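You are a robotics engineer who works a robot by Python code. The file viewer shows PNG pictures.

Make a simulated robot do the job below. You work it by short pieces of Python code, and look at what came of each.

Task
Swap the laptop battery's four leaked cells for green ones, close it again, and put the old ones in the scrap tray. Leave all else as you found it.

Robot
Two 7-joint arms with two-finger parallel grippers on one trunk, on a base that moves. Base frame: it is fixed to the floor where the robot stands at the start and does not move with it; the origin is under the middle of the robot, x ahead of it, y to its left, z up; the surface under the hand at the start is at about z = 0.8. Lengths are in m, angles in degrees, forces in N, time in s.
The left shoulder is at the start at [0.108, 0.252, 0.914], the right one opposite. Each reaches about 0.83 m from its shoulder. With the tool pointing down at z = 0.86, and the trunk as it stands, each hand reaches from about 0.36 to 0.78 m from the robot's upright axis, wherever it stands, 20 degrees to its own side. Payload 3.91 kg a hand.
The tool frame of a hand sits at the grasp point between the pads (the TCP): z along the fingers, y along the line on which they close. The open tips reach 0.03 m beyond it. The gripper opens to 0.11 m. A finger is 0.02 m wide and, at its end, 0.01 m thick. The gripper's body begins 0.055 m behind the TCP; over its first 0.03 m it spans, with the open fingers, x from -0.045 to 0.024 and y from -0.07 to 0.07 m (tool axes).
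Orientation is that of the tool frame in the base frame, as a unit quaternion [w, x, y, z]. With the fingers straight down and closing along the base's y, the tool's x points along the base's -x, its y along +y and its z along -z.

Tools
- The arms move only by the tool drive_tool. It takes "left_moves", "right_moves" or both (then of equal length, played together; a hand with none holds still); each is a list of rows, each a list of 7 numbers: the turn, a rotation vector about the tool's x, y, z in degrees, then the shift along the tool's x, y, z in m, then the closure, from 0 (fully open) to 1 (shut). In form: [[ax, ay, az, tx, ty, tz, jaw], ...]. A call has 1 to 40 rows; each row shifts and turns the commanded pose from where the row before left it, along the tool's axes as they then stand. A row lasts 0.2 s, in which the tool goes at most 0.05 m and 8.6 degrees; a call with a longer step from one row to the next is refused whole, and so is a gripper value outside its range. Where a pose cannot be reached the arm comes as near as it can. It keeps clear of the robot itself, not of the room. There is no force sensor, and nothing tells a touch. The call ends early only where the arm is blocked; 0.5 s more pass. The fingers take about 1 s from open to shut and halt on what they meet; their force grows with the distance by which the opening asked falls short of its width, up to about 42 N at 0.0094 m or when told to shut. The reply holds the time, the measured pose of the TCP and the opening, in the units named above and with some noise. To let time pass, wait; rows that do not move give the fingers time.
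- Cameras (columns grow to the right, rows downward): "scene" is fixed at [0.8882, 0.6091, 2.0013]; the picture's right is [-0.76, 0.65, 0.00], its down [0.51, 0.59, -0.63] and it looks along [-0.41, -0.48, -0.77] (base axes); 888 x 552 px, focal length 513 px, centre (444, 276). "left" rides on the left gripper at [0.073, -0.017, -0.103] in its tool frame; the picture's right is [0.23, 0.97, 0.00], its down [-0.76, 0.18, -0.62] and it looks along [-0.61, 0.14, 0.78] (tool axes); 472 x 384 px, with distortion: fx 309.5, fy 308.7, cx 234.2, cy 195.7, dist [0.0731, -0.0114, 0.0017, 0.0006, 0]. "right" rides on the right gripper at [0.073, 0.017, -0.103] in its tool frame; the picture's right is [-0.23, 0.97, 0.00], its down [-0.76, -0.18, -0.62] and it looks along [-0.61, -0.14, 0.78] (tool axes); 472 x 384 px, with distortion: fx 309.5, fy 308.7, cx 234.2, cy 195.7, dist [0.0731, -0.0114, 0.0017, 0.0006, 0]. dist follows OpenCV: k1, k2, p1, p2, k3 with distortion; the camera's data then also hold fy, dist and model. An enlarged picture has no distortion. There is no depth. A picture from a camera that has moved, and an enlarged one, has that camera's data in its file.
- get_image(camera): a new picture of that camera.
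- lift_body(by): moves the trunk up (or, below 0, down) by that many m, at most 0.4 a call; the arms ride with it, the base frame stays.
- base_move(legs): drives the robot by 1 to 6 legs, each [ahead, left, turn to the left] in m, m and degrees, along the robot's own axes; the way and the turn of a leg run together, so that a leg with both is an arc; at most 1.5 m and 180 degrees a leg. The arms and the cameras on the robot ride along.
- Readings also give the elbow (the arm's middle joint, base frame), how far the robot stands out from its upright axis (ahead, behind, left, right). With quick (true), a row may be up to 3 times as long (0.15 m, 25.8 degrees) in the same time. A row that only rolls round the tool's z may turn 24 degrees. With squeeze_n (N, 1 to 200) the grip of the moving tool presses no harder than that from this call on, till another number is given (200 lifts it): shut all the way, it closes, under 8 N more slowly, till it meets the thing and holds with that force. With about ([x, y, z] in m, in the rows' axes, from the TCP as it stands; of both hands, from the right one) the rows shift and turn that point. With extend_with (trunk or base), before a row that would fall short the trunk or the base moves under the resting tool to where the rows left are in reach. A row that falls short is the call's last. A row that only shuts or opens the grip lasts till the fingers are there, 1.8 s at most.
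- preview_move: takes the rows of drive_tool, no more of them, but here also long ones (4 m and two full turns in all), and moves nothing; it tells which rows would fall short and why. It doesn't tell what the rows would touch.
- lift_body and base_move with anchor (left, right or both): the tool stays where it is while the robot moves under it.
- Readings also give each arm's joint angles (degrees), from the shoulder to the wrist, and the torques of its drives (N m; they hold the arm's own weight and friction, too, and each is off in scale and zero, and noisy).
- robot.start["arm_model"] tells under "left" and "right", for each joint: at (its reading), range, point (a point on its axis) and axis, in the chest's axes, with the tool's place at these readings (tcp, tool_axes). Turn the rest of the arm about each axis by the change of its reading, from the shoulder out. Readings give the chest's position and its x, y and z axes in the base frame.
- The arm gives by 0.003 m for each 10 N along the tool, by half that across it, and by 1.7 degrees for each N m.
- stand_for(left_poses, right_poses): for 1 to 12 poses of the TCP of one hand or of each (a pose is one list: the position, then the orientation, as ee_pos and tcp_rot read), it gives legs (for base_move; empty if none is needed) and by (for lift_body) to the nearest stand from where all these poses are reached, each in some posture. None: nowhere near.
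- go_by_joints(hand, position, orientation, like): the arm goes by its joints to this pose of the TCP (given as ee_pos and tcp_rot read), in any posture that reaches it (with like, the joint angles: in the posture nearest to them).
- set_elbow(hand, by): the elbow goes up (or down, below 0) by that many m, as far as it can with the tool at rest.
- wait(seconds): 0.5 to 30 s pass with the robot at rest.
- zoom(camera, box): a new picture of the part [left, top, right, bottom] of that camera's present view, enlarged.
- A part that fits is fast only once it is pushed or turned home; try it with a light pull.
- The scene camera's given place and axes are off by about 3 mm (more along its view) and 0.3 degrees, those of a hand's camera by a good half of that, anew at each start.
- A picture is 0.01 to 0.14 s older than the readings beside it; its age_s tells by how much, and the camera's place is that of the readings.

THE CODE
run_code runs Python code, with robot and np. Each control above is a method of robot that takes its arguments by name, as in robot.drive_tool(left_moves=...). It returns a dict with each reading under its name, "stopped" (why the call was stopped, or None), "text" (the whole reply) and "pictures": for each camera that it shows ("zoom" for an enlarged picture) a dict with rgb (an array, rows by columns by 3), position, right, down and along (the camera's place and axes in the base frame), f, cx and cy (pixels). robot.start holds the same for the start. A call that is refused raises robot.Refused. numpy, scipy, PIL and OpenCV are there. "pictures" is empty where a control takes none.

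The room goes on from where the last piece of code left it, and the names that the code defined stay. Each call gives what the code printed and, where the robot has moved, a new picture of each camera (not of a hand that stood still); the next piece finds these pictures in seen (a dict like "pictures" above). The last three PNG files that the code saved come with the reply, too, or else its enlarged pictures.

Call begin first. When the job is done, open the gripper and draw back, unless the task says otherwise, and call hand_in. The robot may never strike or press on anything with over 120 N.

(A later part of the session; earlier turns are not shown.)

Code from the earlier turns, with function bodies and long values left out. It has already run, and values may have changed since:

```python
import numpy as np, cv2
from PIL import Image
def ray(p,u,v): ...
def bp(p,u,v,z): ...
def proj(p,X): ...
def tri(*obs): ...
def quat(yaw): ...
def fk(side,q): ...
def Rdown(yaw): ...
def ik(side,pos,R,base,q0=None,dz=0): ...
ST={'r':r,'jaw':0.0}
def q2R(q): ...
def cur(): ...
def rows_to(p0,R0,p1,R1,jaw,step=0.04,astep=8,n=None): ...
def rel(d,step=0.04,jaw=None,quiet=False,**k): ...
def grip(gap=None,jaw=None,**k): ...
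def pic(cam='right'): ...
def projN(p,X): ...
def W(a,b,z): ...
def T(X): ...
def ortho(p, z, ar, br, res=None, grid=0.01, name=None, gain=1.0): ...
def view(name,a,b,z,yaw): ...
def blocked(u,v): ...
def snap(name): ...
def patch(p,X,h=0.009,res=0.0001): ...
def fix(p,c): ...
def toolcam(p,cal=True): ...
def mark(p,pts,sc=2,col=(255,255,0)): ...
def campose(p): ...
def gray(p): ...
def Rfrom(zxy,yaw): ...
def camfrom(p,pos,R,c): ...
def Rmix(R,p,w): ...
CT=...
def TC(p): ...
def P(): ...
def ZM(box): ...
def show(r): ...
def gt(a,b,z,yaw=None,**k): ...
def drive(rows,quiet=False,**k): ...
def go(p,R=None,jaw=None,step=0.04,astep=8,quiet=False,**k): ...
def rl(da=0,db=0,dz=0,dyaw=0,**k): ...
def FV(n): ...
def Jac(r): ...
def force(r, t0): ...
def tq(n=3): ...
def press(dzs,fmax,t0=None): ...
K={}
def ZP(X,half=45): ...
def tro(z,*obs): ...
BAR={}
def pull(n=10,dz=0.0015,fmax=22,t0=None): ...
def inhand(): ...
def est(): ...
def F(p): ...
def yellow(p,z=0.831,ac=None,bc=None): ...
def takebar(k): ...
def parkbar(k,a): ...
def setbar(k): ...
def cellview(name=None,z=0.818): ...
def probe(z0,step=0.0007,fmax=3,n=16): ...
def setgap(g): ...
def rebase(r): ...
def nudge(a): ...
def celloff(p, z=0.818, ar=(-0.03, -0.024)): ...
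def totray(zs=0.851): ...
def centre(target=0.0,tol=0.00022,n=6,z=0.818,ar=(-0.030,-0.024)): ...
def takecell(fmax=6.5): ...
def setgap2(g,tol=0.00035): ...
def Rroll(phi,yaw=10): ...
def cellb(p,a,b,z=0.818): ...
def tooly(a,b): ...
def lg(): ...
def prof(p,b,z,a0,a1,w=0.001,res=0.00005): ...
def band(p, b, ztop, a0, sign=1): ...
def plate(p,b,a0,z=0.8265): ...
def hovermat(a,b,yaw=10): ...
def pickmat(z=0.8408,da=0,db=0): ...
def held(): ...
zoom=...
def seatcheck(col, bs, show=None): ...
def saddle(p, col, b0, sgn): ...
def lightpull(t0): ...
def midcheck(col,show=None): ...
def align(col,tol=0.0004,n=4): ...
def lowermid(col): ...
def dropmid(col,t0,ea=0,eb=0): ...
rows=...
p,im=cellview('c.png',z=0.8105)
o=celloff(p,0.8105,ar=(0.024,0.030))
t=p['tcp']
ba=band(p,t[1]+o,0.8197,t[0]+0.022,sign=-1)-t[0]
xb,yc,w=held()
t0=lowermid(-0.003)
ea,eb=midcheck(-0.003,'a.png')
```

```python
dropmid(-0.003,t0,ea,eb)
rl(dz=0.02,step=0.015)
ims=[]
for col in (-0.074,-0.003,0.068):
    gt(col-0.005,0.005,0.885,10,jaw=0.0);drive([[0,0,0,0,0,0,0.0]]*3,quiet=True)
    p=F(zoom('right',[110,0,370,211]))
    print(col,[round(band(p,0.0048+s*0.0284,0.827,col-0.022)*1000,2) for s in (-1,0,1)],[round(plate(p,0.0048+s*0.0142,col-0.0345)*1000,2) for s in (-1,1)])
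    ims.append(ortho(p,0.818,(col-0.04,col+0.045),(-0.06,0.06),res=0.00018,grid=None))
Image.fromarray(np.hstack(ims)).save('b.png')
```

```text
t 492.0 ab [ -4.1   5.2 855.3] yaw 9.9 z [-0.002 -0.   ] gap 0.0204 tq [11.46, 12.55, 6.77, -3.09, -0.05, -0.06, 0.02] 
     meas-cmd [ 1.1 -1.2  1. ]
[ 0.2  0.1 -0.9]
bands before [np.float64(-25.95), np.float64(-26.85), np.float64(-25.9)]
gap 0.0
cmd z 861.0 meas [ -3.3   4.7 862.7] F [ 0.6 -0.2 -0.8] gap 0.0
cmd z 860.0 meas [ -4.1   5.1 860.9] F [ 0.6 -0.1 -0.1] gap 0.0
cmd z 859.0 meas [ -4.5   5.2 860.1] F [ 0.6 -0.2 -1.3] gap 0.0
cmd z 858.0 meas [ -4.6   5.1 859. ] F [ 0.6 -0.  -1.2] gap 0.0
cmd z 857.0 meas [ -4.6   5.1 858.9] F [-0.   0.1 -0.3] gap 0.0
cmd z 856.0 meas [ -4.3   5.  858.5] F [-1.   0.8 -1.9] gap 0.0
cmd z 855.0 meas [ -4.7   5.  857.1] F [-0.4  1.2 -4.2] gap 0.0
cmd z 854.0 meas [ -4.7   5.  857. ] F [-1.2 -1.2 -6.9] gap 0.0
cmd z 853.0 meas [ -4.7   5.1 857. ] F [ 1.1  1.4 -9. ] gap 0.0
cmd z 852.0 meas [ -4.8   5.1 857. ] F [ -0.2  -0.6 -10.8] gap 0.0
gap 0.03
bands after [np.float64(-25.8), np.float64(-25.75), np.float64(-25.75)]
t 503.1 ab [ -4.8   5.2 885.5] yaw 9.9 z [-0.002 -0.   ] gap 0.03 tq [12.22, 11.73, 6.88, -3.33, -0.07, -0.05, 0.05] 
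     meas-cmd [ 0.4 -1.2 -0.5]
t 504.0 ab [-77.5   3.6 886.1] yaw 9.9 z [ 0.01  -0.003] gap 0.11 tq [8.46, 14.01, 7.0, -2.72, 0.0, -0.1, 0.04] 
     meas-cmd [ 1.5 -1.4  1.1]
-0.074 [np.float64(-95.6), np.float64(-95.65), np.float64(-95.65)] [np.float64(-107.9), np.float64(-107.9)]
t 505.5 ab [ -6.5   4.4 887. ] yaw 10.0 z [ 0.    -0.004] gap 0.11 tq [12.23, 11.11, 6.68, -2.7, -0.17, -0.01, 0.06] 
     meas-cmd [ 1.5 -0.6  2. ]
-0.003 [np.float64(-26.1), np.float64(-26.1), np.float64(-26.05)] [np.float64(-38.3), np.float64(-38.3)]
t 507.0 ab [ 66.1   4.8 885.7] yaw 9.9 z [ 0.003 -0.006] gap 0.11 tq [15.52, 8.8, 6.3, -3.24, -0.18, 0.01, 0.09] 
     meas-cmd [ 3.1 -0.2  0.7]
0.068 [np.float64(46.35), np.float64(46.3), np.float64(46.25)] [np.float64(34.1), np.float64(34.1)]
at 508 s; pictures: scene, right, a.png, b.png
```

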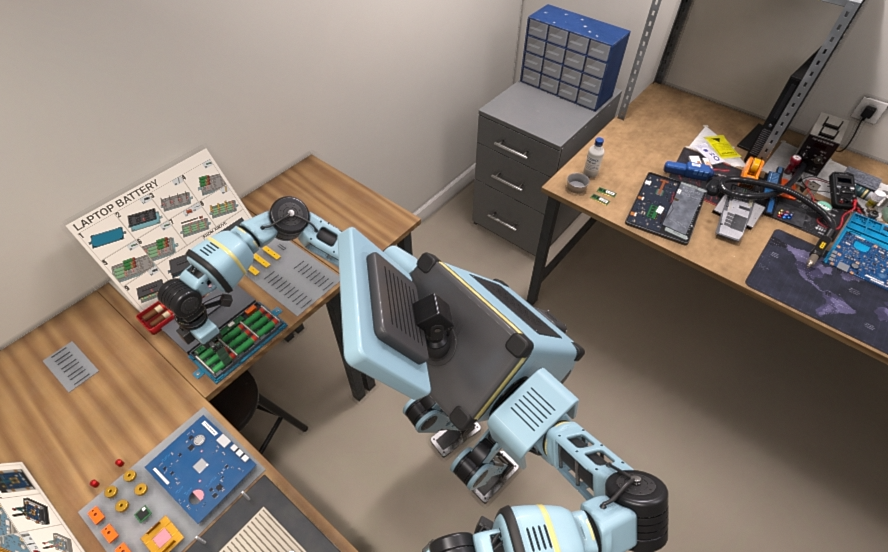

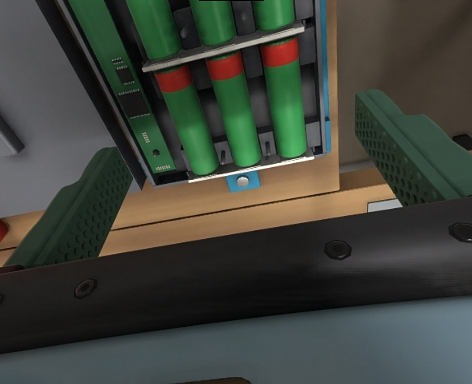

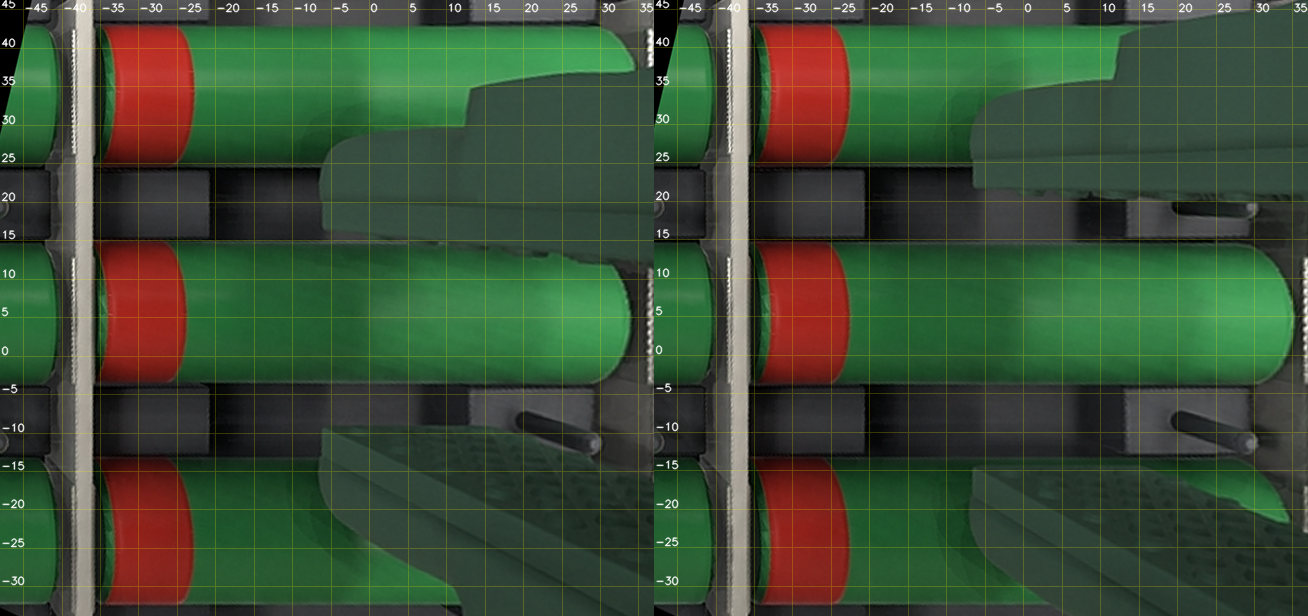

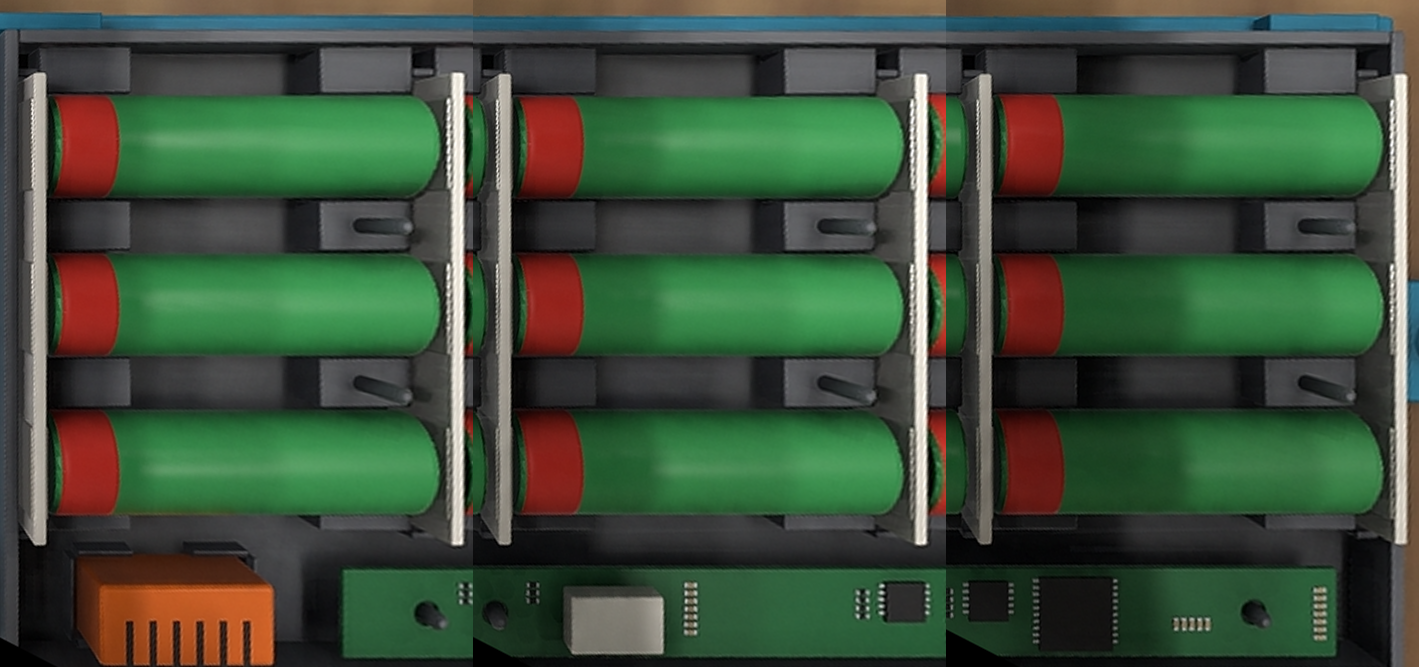

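```python
def holes(p,z,ac,bc):
    res=0.0001;im=ortho(p,z,(ac-0.006,ac+0.006),(bc-0.022,bc+0.022),res=res,grid=None).astype(float)
    y=(im[...,0]+im[...,1])/2-im[...,2];m=(y<0.5*np.median(y)).astype('u1')
    n,lab,st,ce=cv2.connectedComponentsWithStats(m);idx=[i for i in range(1,n) if 400<st[i,4]<2600]
    H=np.array([[ac-0.006+(st[i,0]+st[i,2]-1)*res-0.0021,bc+0.022-(st[i,1]+(st[i,3]-1)/2)*res,ac-0.006+ce[i][0]*res,st[i,2]*res,st[i,3]*res] for i in idx]);return H
for k,cols in (('az',(-0.074,-0.003)),('bz',(0.068,))):
    p=K[k]
    for c in cols:
        H=holes(p,0.831,c+0.0245,0.0045);bc=H[:,1].mean()
        bd=np.mean([band(p,bc+s*0.0284,0.827,c-0.022) for s in (-1,0,1)])
        q=dict(p);q['tcp']=np.array([c,bc,0]);print(k,c,np.round(H*1000,2).tolist(),'band',bd*1000,'D',(H[:,2].mean()-bd)*1000);celloff(q)
def overbar(k):
    t=T(BAR[k]['park'][0])
    gt(t[0],t[1],0.89,10,jaw=1-0.081/0.11)
    gt(t[0],t[1],0.848,10,step=0.012)
    p=F(inhand());d=yellow(p,z=0.8103);ortho(P(),0.8103,(t[0]-0.05,t[0]+0.06),(-0.26,-0.12),name='a.png',res=0.0002);return d
d=overbar(3)
```

```text
az -0.074 [[-49.2, 19.85, -49.03, 3.9, 4.0], [-49.3, -8.25, -49.07, 3.9, 3.8]] band -95.26666666666667 D 46.216648326426025
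cell off 0.20 width 18.55
az -0.003 [[21.5, 19.85, 21.79, 3.8, 4.0], [21.5, -8.2, 21.74, 3.8, 3.9]] band -24.433333333333334 D 46.199952132488534
cell off 0.08 width 18.60
bz 0.068 [[93.0, 17.65, 93.16, 3.9, 4.0], [93.0, -10.6, 93.19, 4.0, 3.9]] band 46.583333333333336 D 46.590119463627026
cell off 0.02 width 19.10
t 509.7 ab [-186.3 -189.4  891.2] yaw 10.1 z [ 0.004 -0.004] gap 0.0813 tq [4.96, 16.05, 7.36, -1.5, -0.13, -0.1, 0.01] 
     meas-cmd [-1.1 -0.4  1.2]
t 510.9 ab [-185.  -189.9  848.2] yaw 9.9 z [ 0.006 -0.005] gap 0.0813 tq [5.18, 14.84, 7.61, -1.63, -0.09, -0.01, 0.06] 
     meas-cmd [ 0.2 -0.9  0.2]
holes [[-181.7, -174.0], [-181.8, -202.1]] rel [3.36 1.22] spacing 28.16 ang -0.12
at 511 s; pictures: scene, right, a.png
```

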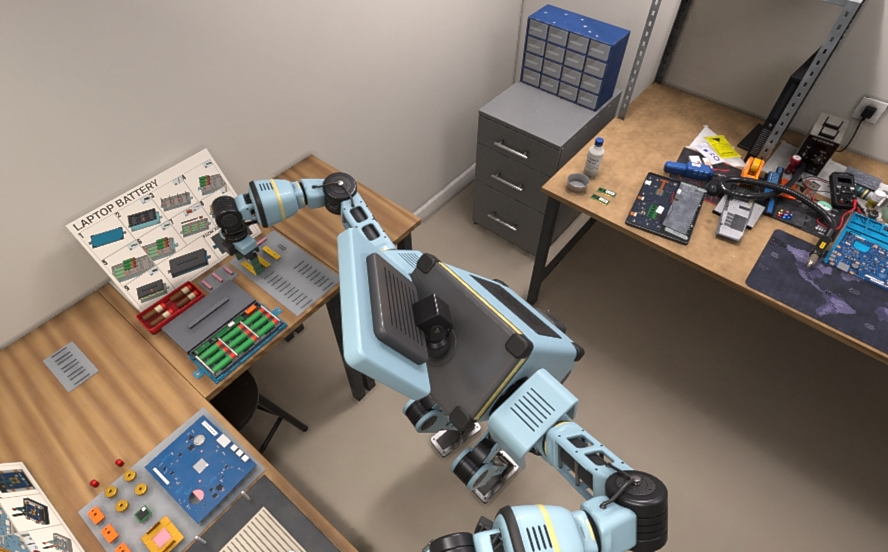

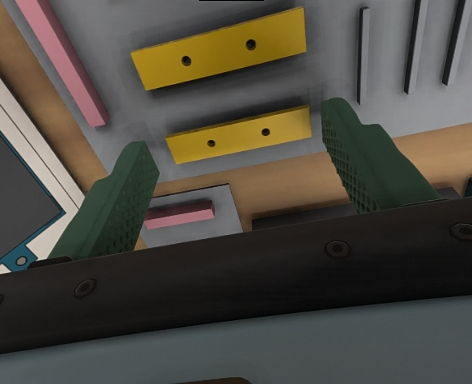

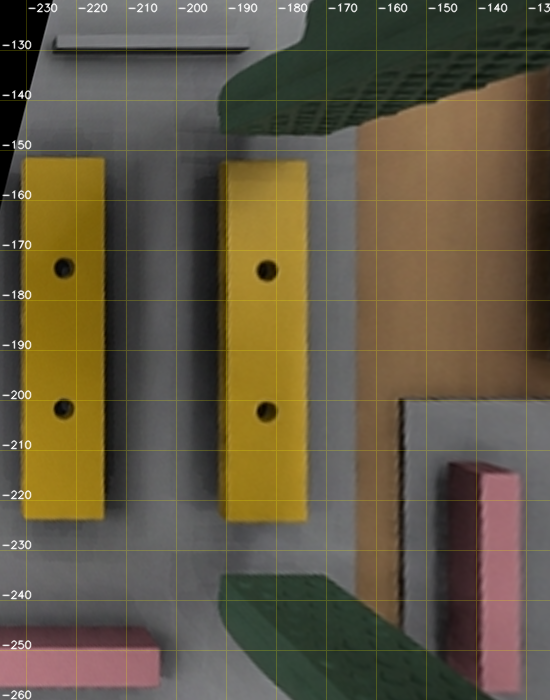

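```python
def pickbar(d):
    rl(da=d[0]-0.0023,db=d[1],dz=0.840-ST['cp'][2],step=0.004,quiet=True)
    t0=press([-0.003,-0.002,-0.0015],3)
    grip(jaw=1.0,squeeze_n=25);print(np.round(force(ST['r'],t0),1))
    rl(dz=0.006,step=0.003,quiet=True);rl(dz=0.05,step=0.015)
    assert 0.070<ST['r']['right_finger_gap']<0.073
def barinhand(img=None):
    p=TC(inhand() if img is None else img);z=0.0238
    for it in range(2):
        xs=np.arange(-0.010,0.006,0.0001);ys=np.arange(-0.022,0.022,0.0001);X,Y=np.meshgrid(xs,ys);u,v=projN(p,np.stack([X,Y,np.full_like(X,z)],-1))
        im=cv2.remap(p['rgb'],u.astype('f4'),v.astype('f4'),cv2.INTER_CUBIC).astype(float)
        y=(im[...,0]+im[...,1])/2-im[...,2];m=((y<0.5*np.median(y))|(im[...,0]<0.75*im[...,1])).astype('u1')
        n,lab,st,ce=cv2.connectedComponentsWithStats(m);idx=[i for i in range(1,n) if 400<st[i,4]<2000 and 34<st[i,3]<48]
        H=np.array([[xs[0]+(st[i,0]-0.5)*0.0001+st[i,3]*0.00005,ys[0]+(st[i,1]+(st[i,3]-1)/2)*0.0001] for i in idx])
        assert len(H)==2,st
        sp=np.linalg.norm(H[0]-H[1]);z0=z;z=(z-CT[2])*0.0283/sp+CT[2]
    dd=H[1]-H[0];print('bar in tool: centre',np.round(H.mean(0)*1000,2),'top z %.2f'%(z0*1000),'skew %.2f'%np.degrees(np.arctan2(dd[0],dd[1])))
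    return np.r_[H.mean(0),z0]
for k in (1,2,3): barinhand(BAR[k]['img'])
pickbar(d)
bh=barinhand()
def barcheck(col,bh,show='a.png'):
    p=F(zoom('right',[120,0,350,187]));pos,R=est();c=T(pos+R@bh)
    bd=[band(p,c[1]+s*0.0284,0.827,col-0.022) for s in (-1,0,1)]
    q=dict(p);q['tcp']=np.array([np.nanmedian(bd)+0.022,c[1],0]);o=celloff(q,ar=(-0.028,-0.024))
    ea=c[0]-(bd[1]+0.0463);eb=-(o-0.0001)
    print('bar',np.round(c*1000,1),'bands',np.round(np.array(bd)*1000,2),'err a %.2f b %.2f'%(ea*1000,eb*1000))
    im=ortho(p,0.830,(col-0.04,col+0.05),(c[1]-0.045,c[1]+0.045),res=0.00013,grid=0.005)
    for s in (-1,1): cv2.drawMarker(im,(int((c[0]-col+0.04)/0.00013),int((0.045+s*0.01415)/0.00013)),(0,255,255),0,20,1)
    Image.fromarray(im).save(show)
    return ea,eb
gt(0.0915+bh[0],0.005,0.89,10,step=0.03)
gt(0.0915+bh[0],0.005,0.876,10,step=0.007)
barcheck(0.068,bh)
```

```text
bar in tool: centre [-2.1  -0.25] top z 23.35 skew 0.40
bar in tool: centre [-2.07 -0.32] top z 23.13 skew -0.10
bar in tool: centre [-1.78 -0.27] top z 22.25 skew 0.10
cmd z 837.0 meas [-183.1 -189.   837.5] F [ 0.1 -0.3 -0.7] gap 0.0813
cmd z 835.0 meas [-183.2 -188.5  836.5] F [ 0.2  0.1 -0. ] gap 0.0813
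cmd z 833.5 meas [-183.1 -188.   835. ] F [ 0.5 -0.1 -0.7] gap 0.0813
t 514.9 ab [-183.  -187.9  834.9] yaw 10.0 z [ 0.    -0.004] gap 0.0713 tq [5.68, 15.68, 7.67, -1.3, -0.06, -0.04, 0.07] 
     meas-cmd [ 1.1 -0.1  1.4]
[-0.  -0.1  0.5]
t 517.1 ab [-184.2 -189.9  889.4] yaw 9.9 z [ 0.    -0.004] gap 0.0713 tq [5.07, 16.59, 7.26, -1.23, -0.04, -0.06, 0.09] 
     meas-cmd [-0.  -2.1 -0.1]
bar in tool: centre [-1.65 -0.25] top z 24.02 skew -0.20
t 520.0 ab [ 89.8   3.8 890.1] yaw 9.9 z [ 0.    -0.004] gap 0.0713 tq [16.18, 8.34, 5.99, -3.52, 0.05, 0.05, 0.06] 
     meas-cmd [-0.  -1.2  0.1]
t 520.8 ab [ 90.3   3.6 876.7] yaw 9.9 z [ 0.    -0.004] gap 0.0713 tq [16.8, 7.82, 5.83, -3.42, -0.07, 0.0, 0.1] 
     meas-cmd [ 0.4 -1.4  0.7]
cell off 1.62 width 18.40
bar [ 91.6   4.2 852.4] bands [44.45 44.5  44.55] err a 0.82 b -1.52
at 521 s; pictures: scene, right, a.png
```

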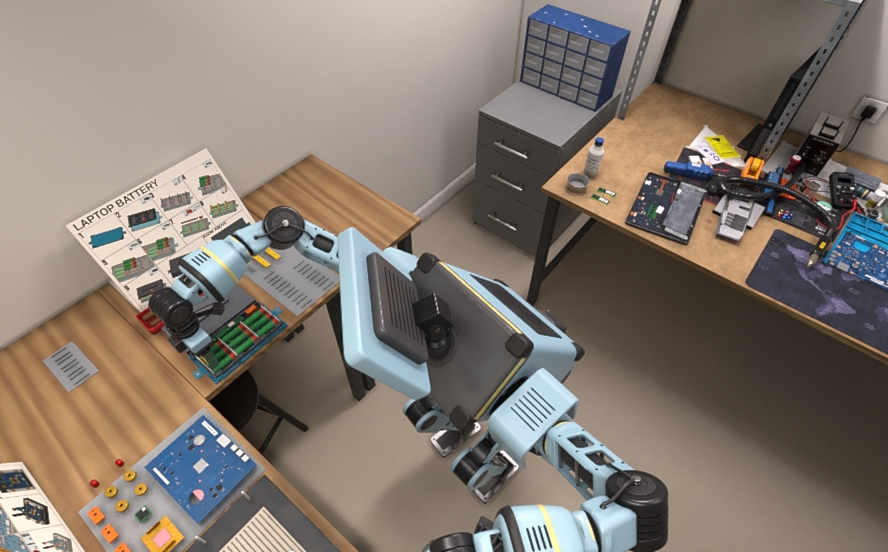

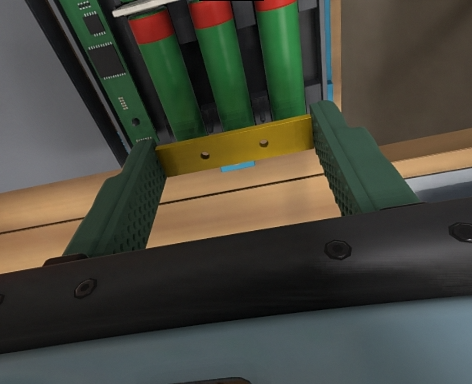

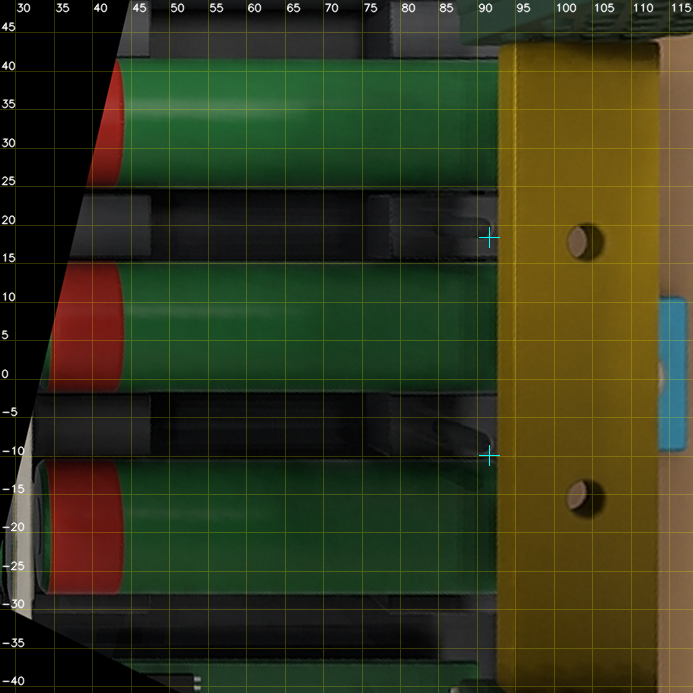

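```python
def baralign(col,bh,tol=0.00035,n=5):
    for i in range(n):
        ea,eb=barcheck(col,bh)
        if abs(ea)<tol and abs(eb)<tol: return True
        rl(da=-0.8*ea,db=-0.8*eb,quiet=True);drive([[0,0,0,0,0,0,ST['jaw']]],quiet=True)
    ea,eb=barcheck(col,bh);return abs(ea)<0.0007 and abs(eb)<0.0007
def barin(col,bh,k):
    baralign(col,bh,0.0006)
    rl(dz=0.864-ST['cp'][2],step=0.005,quiet=True);rl(dz=-0.0025,quiet=True)
    assert baralign(col,bh)
    t0=press([-0.0015,-0.001,-0.001,-0.001,-0.001,-0.001,-0.001,-0.001,-0.001,-0.001],4)
    barcheck(col,bh);z=inhand();barinhand(z)
    Image.fromarray(np.hstack([BAR[k]['img']['rgb'],z['rgb']])).save('b.png');return t0
t0=barin(0.068,bh,3)
```

```text
cell off 1.62 width 18.40
bar [ 91.6   4.2 852.4] bands [44.45 44.5  44.55] err a 0.82 b -1.52
cell off 0.85 width 18.55
bar [ 90.9   5.3 852.7] bands [44.95 44.95 44.9 ] err a -0.39 b -0.75
cell off 0.27 width 18.50
bar [ 91.7   6.  852.4] bands [44.9 44.9 44.9] err a 0.46 b -0.17
cell off 0.35 width 18.65
bar [ 91.4   5.7 837.5] bands [45.45 45.45 45.4 ] err a -0.31 b -0.25
cmd z 860.0 meas [ 90.6   4.8 860.5] F [ 0.7 -0.1 -1.5] gap 0.0713
cmd z 859.0 meas [ 90.7   5.  858.5] F [ 0.4 -0.3 -1. ] gap 0.0713
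cmd z 858.0 meas [ 90.5   4.9 858.4] F [ 0.3 -0.4 -0.5] gap 0.0713
cmd z 857.0 meas [ 89.7   4.9 856.1] F [ 0.3 -0.5 -0.9] gap 0.0713
cmd z 856.0 meas [ 89.7   4.9 856. ] F [ 0.3 -0.1 -0.4] gap 0.0713
cmd z 855.0 meas [ 90.6   5.1 856.6] F [ 0.5 -0.4 -0.8] gap 0.0713
cmd z 854.0 meas [ 89.6   4.  854.4] F [ 0.5 -0.5 -0.8] gap 0.0713
cmd z 853.0 meas [ 89.6   4.1 854.3] F [ 0.6 -0.1 -2.8] gap 0.0713
cmd z 852.0 meas [ 89.6   4.1 854.3] F [ 0.9  0.1 -5.7] gap 0.0713
cell off -0.13 width 18.60
bar [ 91.3   3.8 830.3] bands [44.85 44.8  44.75] err a 0.16 b 0.23
bar in tool: centre [-1.4  -0.35] top z 23.80 skew 0.00
at 528 s; pictures: scene, right, a.png, b.png
```

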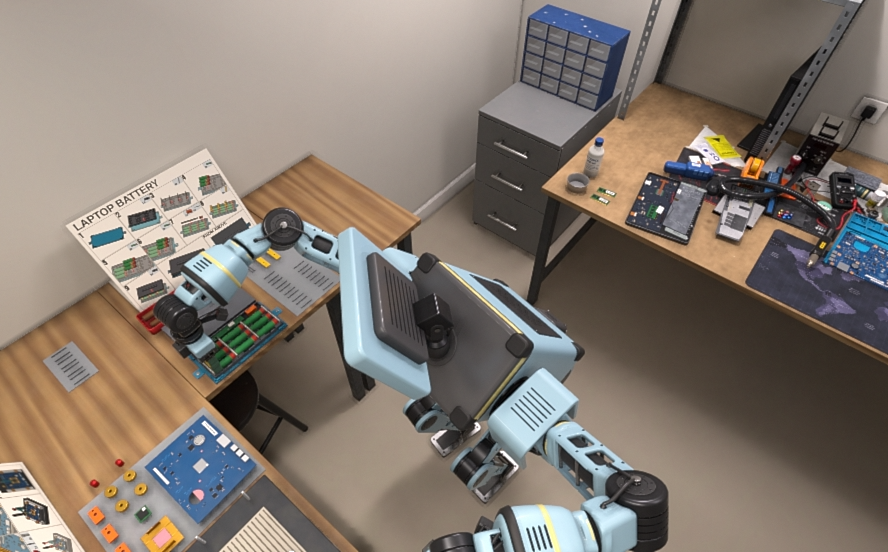

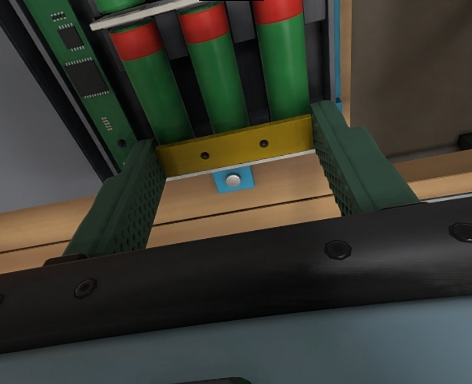

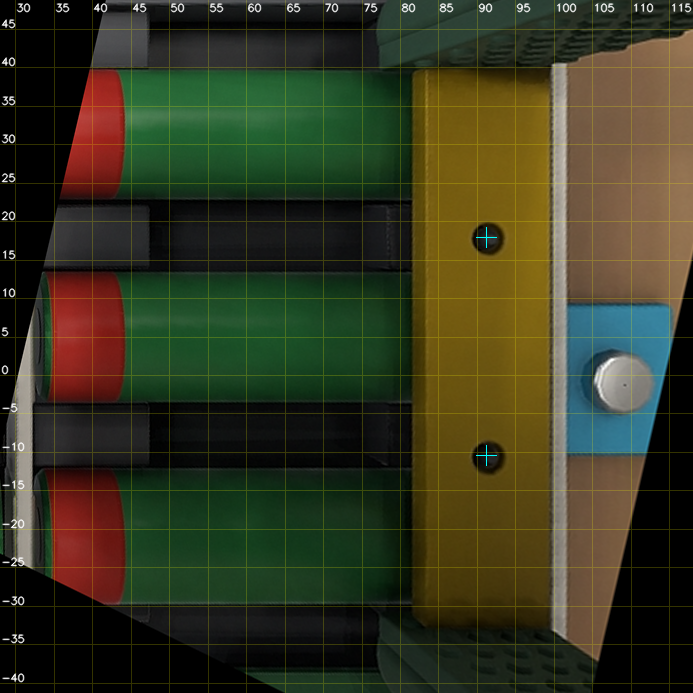

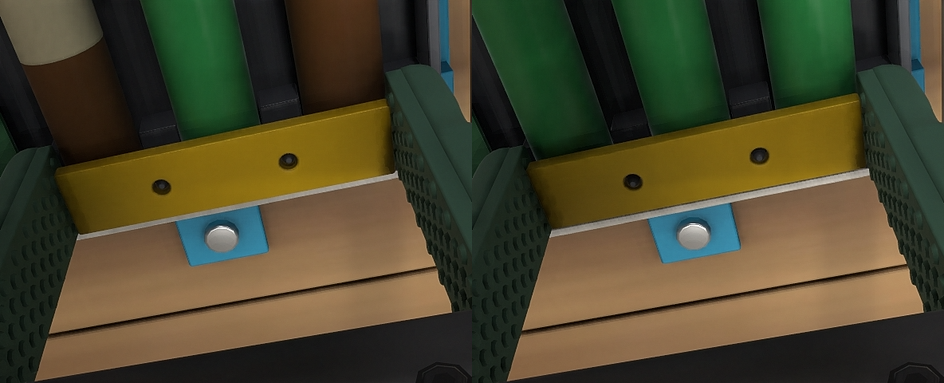

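```python
def barrelease(t0):
    press([-0.0007,-0.0007],8,t0=t0)
    f=force(ST['r'],t0);rl(dz=-f[2]/2.8*0.001-0.0006,step=0.002,quiet=True)
    grip(gap=0.081)
    rl(dz=0.014,step=0.005,quiet=True);z=F(inhand());yellow(z)
    rl(dz=0.025,step=0.015);return z
zb3=barrelease(t0)
d=overbar(2);assert d is not None
pickbar(d);bh=barinhand()
gt(0.0205+bh[0],0.0055,0.89,10,step=0.03)
gt(0.0205+bh[0],0.0055,0.876,10,step=0.007)
t0=barin(-0.003,bh,2)
Image.fromarray(zb3['rgb']).save('c.png')
```

```text
cmd z 851.3 meas [ 89.6   4.1 854.3] F [ 1.   0.5 -6.7] gap 0.0713
cmd z 850.6 meas [ 89.6   4.1 854.3] F [ 0.2  0.9 -6. ] gap 0.0713
t 530.0 ab [ 89.6   4.3 851.9] yaw 10.0 z [ 0.    -0.004] gap 0.0813 tq [16.13, 7.88, 6.03, -3.61, -0.02, -0.04, 0.06] 
     meas-cmd [ 0.1 -2.5 -0.3]
holes [[90.8, 20.0], [90.7, -8.1]] rel [ 1.38 -0.19] spacing 28.14 ang -0.14
t 532.0 ab [ 89.2   5.8 891. ] yaw 10.0 z [ 0.002 -0.004] gap 0.0814 tq [15.84, 8.69, 6.28, -3.9, 0.07, -0.12, -0.03] 
     meas-cmd [-0.3 -1.  -0.2]
t 534.9 ab [-224.8 -189.5  890.4] yaw 10.0 z [ 0.002 -0.002] gap 0.0814 tq [3.15, 13.24, 7.72, -1.59, -0.11, -0.18, 0.09] 
     meas-cmd [ 0.1 -0.5  0.4]
t 536.1 ab [-224.4 -189.5  847.5] yaw 9.9 z [ 0.002 -0.004] gap 0.0814 tq [3.73, 12.62, 7.86, -1.25, -0.08, -0.05, 0.06] 
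     meas-cmd [ 0.5 -0.5 -0.5]
holes [[-222.9, -173.1], [-223.0, -201.2]] rel [1.83 2.04] spacing 28.10 ang -0.21
cmd z 837.0 meas [-224.  -186.6  838.2] F [ 0.3 -0.3 -0.1] gap 0.0814
cmd z 835.0 meas [-224.7 -187.4  835.7] F [ 0.3 -0.4  0.7] gap 0.0814
cmd z 833.5 meas [-225.2 -187.6  834.8] F [ 0.3 -0.3 -0.7] gap 0.0814
t 540.1 ab [-225.2 -187.7  834.9] yaw 9.9 z [ 0.002 -0.004] gap 0.0716 tq [2.86, 12.87, 7.61, -1.63, -0.12, -0.06, 0.01] 
     meas-cmd [ 0.1 -0.8  1.4]
[ 0.1 -0.3 -0.9]
t 542.2 ab [-227.3 -187.2  889. ] yaw 9.9 z [ 0.002 -0.004] gap 0.0715 tq [3.17, 13.5, 7.06, -1.37, -0.09, -0.01, 0.03] 
     meas-cmd [-1.9 -0.2 -0.5]
bar in tool: centre [-3.42 -0.37] top z 24.25 skew -0.30
t 544.9 ab [ 17.    5.1 890.3] yaw 9.9 z [ 0.002 -0.004] gap 0.0715 tq [13.01, 10.68, 6.63, -2.99, -0.12, 0.06, 0.0] 
     meas-cmd [-0.  -0.4  0.3]
t 545.8 ab [ 17.4   3.5 876.1] yaw 9.9 z [ 0.002 -0.002] gap 0.0715 tq [13.58, 10.79, 6.58, -2.7, -0.09, -0.07, 0.07] 
     meas-cmd [ 0.3 -2.   0.1]
cell off 1.15 width 18.65
bar [ 20.6   4.5 852. ] bands [-25.05 -25.   -24.95] err a -0.67 b -1.05
cell off 0.30 width 18.65
bar [ 21.2   5.5 852.1] bands [-25.5  -25.45 -25.4 ] err a 0.30 b -0.20
cell off 0.32 width 18.30
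bar [ 21.2   5.3 837.5] bands [-25.55 -25.5  -25.45] err a 0.41 b -0.22
cell off 0.27 width 18.40
bar [ 21.    5.5 837.5] bands [-25.7  -25.65 -25.6 ] err a 0.33 b -0.17
cmd z 860.0 meas [ 16.3   5.4 860.2] F [ 0.3  0.1 -0. ] gap 0.0715
cmd z 859.0 meas [ 17.6   3.9 858.8] F [ 0.3 -0.4 -1.2] gap 0.0715
cmd z 858.0 meas [ 18.    5.6 857.4] F [-1.4  0.2 -2.1] gap 0.0715
cmd z 857.0 meas [ 18.3   5.5 856.9] F [-2.7 -0.7 -4. ] gap 0.0715
cmd z 856.0 meas [ 17.7   5.6 856.1] F [-2.5 -0.4 -2.3] gap 0.0715
cmd z 855.0 meas [ 17.7   5.7 855.6] F [-3.9 -0.1 -2.4] gap 0.0715
cmd z 854.0 meas [ 18.6   4.7 854.8] F [-4.7  1.1 -3. ] gap 0.0715
cmd z 853.0 meas [ 18.6   4.7 854.8] F [-2.9  0.7 -5.4] gap 0.0715
cell off 0.10 width 18.25
bar [ 21.2   5.4 829.5] bands [-25.45 -25.45 -25.45] err a 0.38 b 0.00
bar in tool: centre [-2.85 -0.3 ] top z 23.58 skew 0.00
at 554 s; pictures: scene, right, a.png, b.png, c.png
```

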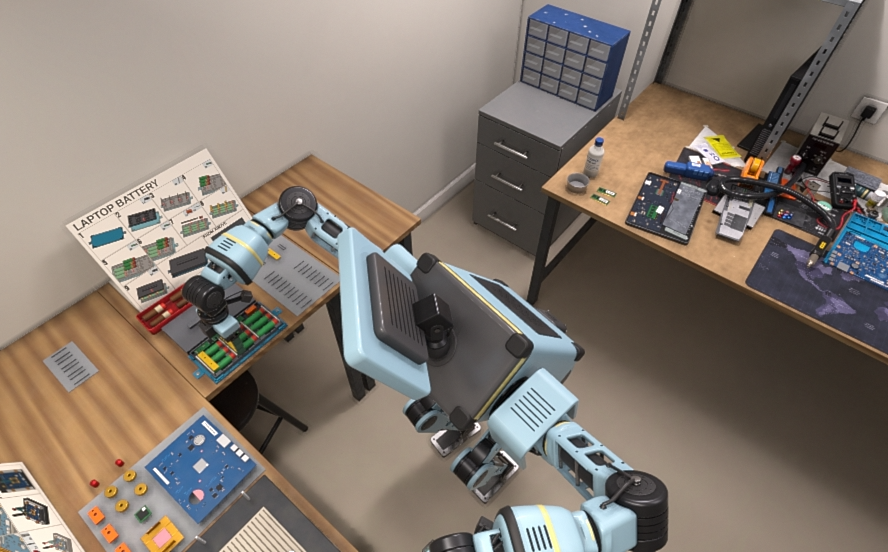

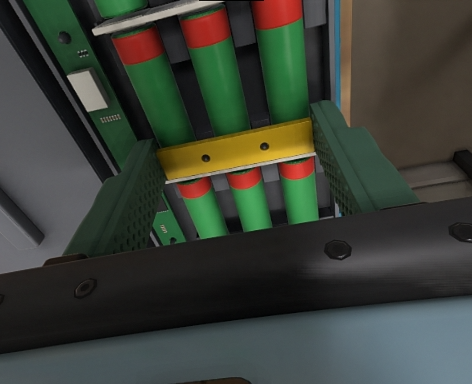

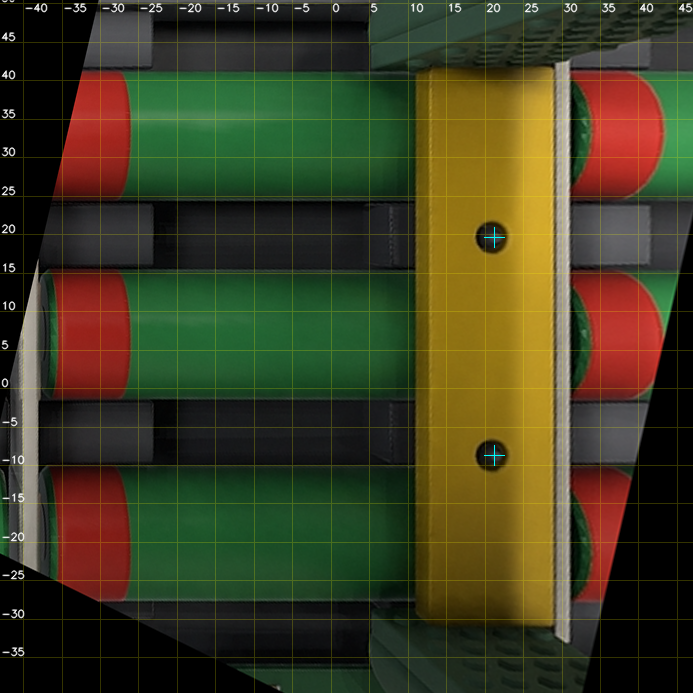

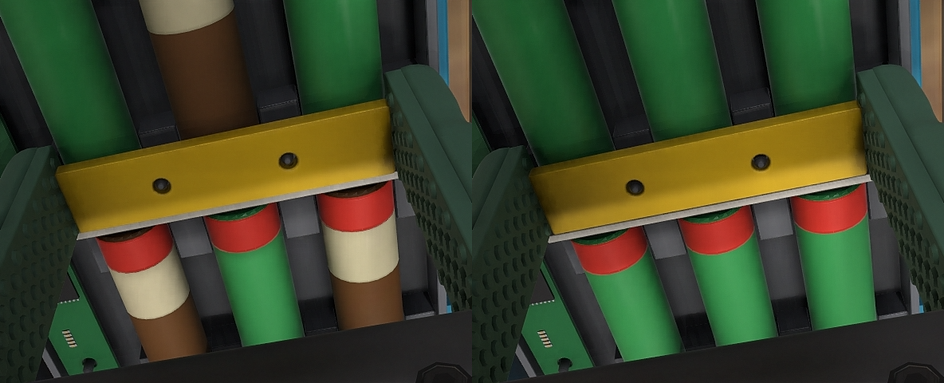

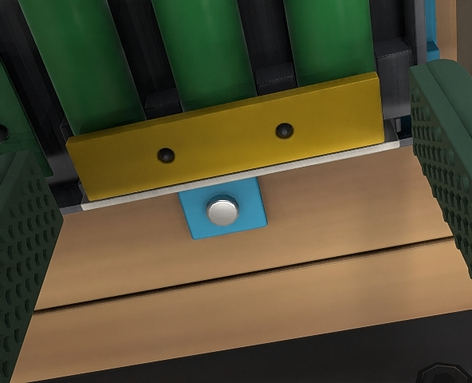

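```python
rl(da=0.0005,quiet=True)
zb2=barrelease(t0)
d=overbar(1);assert d is not None
pickbar(d);bh=barinhand()
gt(-0.0495+bh[0],0.0055,0.89,10,step=0.03)
gt(-0.0495+bh[0],0.0055,0.876,10,step=0.007)
t0=barin(-0.074,bh,1)
Image.fromarray(zb2['rgb']).save('c.png')
```

```text
cmd z 852.3 meas [ 18.7   4.8 854.8] F [ 1.2  0.8 -8.3] gap 0.0715
t 555.5 ab [ 18.6   4.7 854.8] yaw 9.9 z [ 0.004 -0.004] gap 0.0814 tq [12.89, 10.25, 6.76, -3.22, -0.04, -0.03, 0.06] 
     meas-cmd [ 0.8 -1.8  0.1]
holes [[21.9, 20.2], [21.9, -8.3]] rel [ 3.76 -0.17] spacing 28.54 ang 0.01
t 557.3 ab [ 17.5   4.3 893.8] yaw 9.9 z [ 0.004 -0.004] gap 0.0814 tq [12.61, 11.44, 6.76, -3.38, 0.01, -0.12, -0.02] 
     meas-cmd [-0.3 -2.2  0.1]
t 559.7 ab [-265.2 -188.2  889.8] yaw 9.9 z [ 0.004 -0.004] gap 0.0814 tq [1.13, 12.49, 7.74, -1.2, -0.16, -0.11, 0.12] 
     meas-cmd [-0.2  0.8 -0.2]
t 560.8 ab [-265.4 -189.7  847.9] yaw 10.0 z [ 0.004 -0.004] gap 0.0814 tq [1.78, 11.95, 7.38, -1.72, -0.1, 0.02, 0.03] 
     meas-cmd [-0.4 -0.7 -0.1]
holes [[-262.2, -174.0], [-262.1, -202.4]] rel [2.97 1.02] spacing 28.36 ang 0.18
cmd z 837.0 meas [-264.4 -189.   835.7] F [ 0.2 -0.1 -0.1] gap 0.0814
cmd z 835.0 meas [-264.6 -189.6  832.6] F [ 0.1 -0.2  0.1] gap 0.0814
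cmd z 833.5 meas [-266.6 -188.6  833. ] F [ 0.2 -0.1 -0.3] gap 0.0814
t 564.8 ab [-266.6 -188.6  833. ] yaw 9.9 z [ 0.004 -0.004] gap 0.0714 tq [1.19, 11.97, 7.39, -1.98, -0.1, -0.04, 0.04] 
     meas-cmd [-2.3 -0.6 -0.5]
[-0.1 -0.1 -0.3]
t 567.0 ab [-266.  -190.   889.4] yaw 9.9 z [ 0.004 -0.004] gap 0.0714 tq [1.26, 11.81, 7.46, -1.74, -0.02, -0.15, 0.01] 
     meas-cmd [-1.7 -2.  -0.1]
bar in tool: centre [-2.2 -0.3] top z 22.47 skew 0.20
t 570.0 ab [-51.3   3.7 890.4] yaw 9.9 z [ 0.004 -0.004] gap 0.0714 tq [9.9, 13.66, 6.84, -3.0, 0.01, -0.1, 0.02] 
     meas-cmd [ 0.4 -1.8  0.4]
t 570.7 ab [-52.    2.8 876.7] yaw 9.9 z [ 0.    -0.004] gap 0.0714 tq [9.91, 12.86, 6.94, -2.56, -0.1, -0.04, 0.08] 
     meas-cmd [-0.3 -2.7  0.7]
cell off 1.80 width 18.45
bar [-49.6   4.3 853.9] bands [-96.15 -96.15 -96.1 ] err a 0.25 b -1.70
cell off 0.27 width 18.50
bar [-49.6   6.2 854. ] bands [-96.05 -96.05 -96.05] err a 0.16 b -0.17
cell off 0.05 width 18.55
bar [-49.6   5.9 839.7] bands [-96.2  -96.15 -96.15] err a 0.26 b 0.05
cmd z 860.0 meas [-51.    4.9 861. ] F [ 0.4 -0.1 -1. ] gap 0.0714
cmd z 859.0 meas [-52.    4.1 859.5] F [-0.  -0.2 -0.7] gap 0.0714
cmd z 858.0 meas [-51.9   5.  857.7] F [ 0.1 -0.2 -0. ] gap 0.0714
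cmd z 857.0 meas [-50.5   4.8 857.9] F [ 0.1 -0.3 -0.9] gap 0.0714
cmd z 856.0 meas [-51.3   5.7 854.5] F [ 0.1 -0.3 -0.6] gap 0.0714
cmd z 855.0 meas [-52.1   4.8 855.8] F [ 0.1 -0.3 -0.4] gap 0.0714
cmd z 854.0 meas [-52.1   4.8 855.7] F [-0.   0.  -0.1] gap 0.0714
cmd z 853.0 meas [-50.1   4.4 854.6] F [ 0.2 -0.1 -2. ] gap 0.0714
cmd z 852.0 meas [-50.1   4.5 854.5] F [ 0.8 -0.1 -3.1] gap 0.0714
cmd z 851.0 meas [-50.1   4.6 854.4] F [ 1.   0.2 -5.6] gap 0.0714
cell off -0.17 width 18.70
bar [-47.8   4.2 831.9] bands [-94.3  -94.3  -94.25] err a 0.17 b 0.27
bar in tool: centre [-1.85 -0.3 ] top z 22.24 skew 0.40
at 578 s; pictures: scene, right, a.png, b.png, c.png
```

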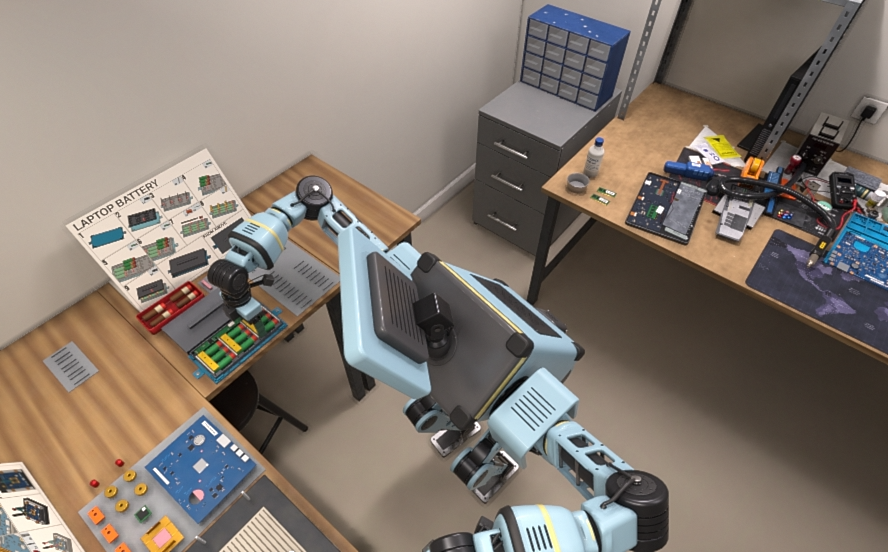

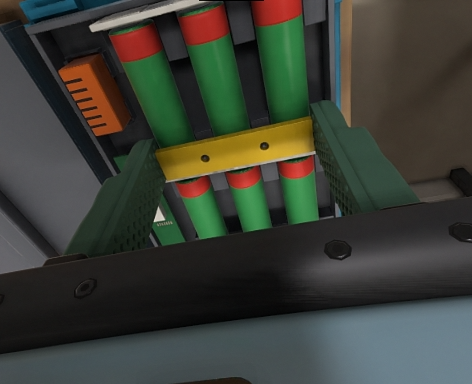

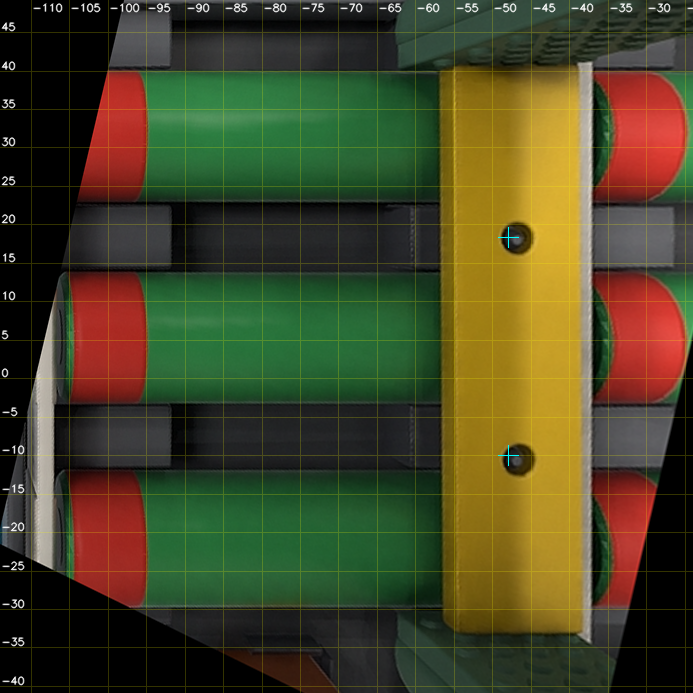

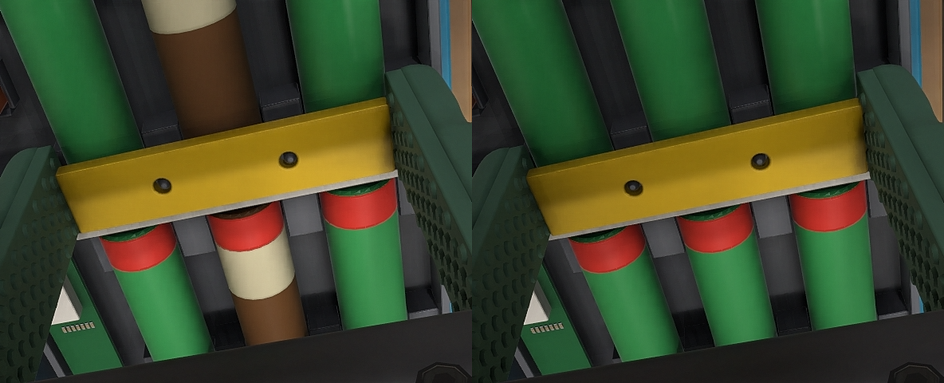

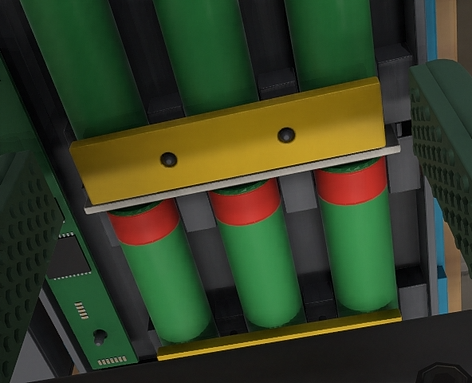

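```python
zb1=barrelease(t0)
gt(-0.07,-0.003,0.91,10,jaw=0.0);drive([[0,0,0,0,0,0,0.0]]*3,quiet=True)
Na=ZM([110,0,380,220])
gt(0.03,-0.003,0.91,10);Nb=ZM([110,0,380,220])
for p,cols in ((Na,(-0.074,-0.003)),(Nb,(0.068,))):
    for c in cols:
        H=holes(p,0.831,c+0.0245,0.0045);bc=H[:,1].mean()
        bd=np.mean([band(p,bc+s*0.0284,0.827,c-0.022) for s in (-1,0,1)])
        q=dict(p);q['tcp']=np.array([c,bc,0]);print(c,np.round(H*1000,2).tolist(),'band',bd*1000,'D',(H[:,2].mean()-bd)*1000);celloff(q)
Image.fromarray(np.vstack([np.hstack([K['az']['rgb'][:380],K['bz']['rgb'][:380]]),np.hstack([Na['rgb'][:380],Nb['rgb'][:380]])])).resize((1416,1140),Image.LANCZOS).save('a.png')
gt(-0.001,-0.10,0.91,10)
z=zoom('scene',[185,295,295,385]);Image.fromarray(z['rgb']).save('b.png')
```

```text
cmd z 850.3 meas [-50.1   4.6 854.2] F [ 1.4  0.3 -8. ] gap 0.0714
cmd z 849.6 meas [-50.1   4.7 854.1] F [ 0.3  0.9 -6.1] gap 0.0714
t 579.7 ab [-51.5   5.4 851.6] yaw 10.0 z [-0.004 -0.   ] gap 0.0803 tq [9.03, 12.39, 6.81, -2.47, -0.13, -0.08, 0.06] 
     meas-cmd [ 0.4 -1.4  0.4]
holes [[-49.9, 20.7], [-49.8, -7.6]] rel [1.74 0.04] spacing 28.27 ang 0.29
t 581.4 ab [-51.7   4.4 890.7] yaw 9.9 z [-0.004 -0.002] gap 0.0803 tq [10.09, 13.28, 7.0, -3.14, 0.05, -0.19, 0.06] 
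     meas-cmd [ 0.2 -2.4  0.5]
t 582.3 ab [-69.6  -5.7 910.3] yaw 9.9 z [ 0.    -0.002] gap 0.1097 tq [9.37, 13.33, 6.9, -2.39, -0.11, -0.01, 0.09] 
     meas-cmd [ 0.4 -2.7  0.3]
t 584.1 ab [ 30.6  -4.6 909.4] yaw 10.0 z [-0.004 -0.   ] gap 0.1097 tq [14.12, 10.14, 6.19, -3.17, -0.17, -0.01, 0.12] 
     meas-cmd [ 0.6 -1.6 -0.6]
-0.074 [[-49.7, 20.5, -49.52, 4.0, 3.9], [-49.6, -7.7, -49.41, 3.9, 3.9]] band -95.75 D 46.283702122167135
cell off -0.05 width 18.35
-0.003 [[21.2, 20.3, 21.4, 3.9, 3.9], [21.2, -8.0, 21.35, 4.0, 3.9]] band -24.63333333333333 D 46.00749862994675
cell off 0.02 width 19.10
0.068 [[90.7, 20.8, 90.84, 4.0, 3.9], [90.6, -7.45, 90.74, 4.0, 4.0]] band 44.683333333333344 D 46.10747684912112
cell off 0.10 width 18.65
t 585.1 ab [  -2.2 -102.6  909.5] yaw 9.9 z [-0.     0.002] gap 0.1097 tq [13.42, 13.99, 6.0, -3.13, -0.15, 0.02, 0.11] 
     meas-cmd [-1.2 -2.6 -0.5]
at 585 s; pictures: scene, right, a.png, b.png
```

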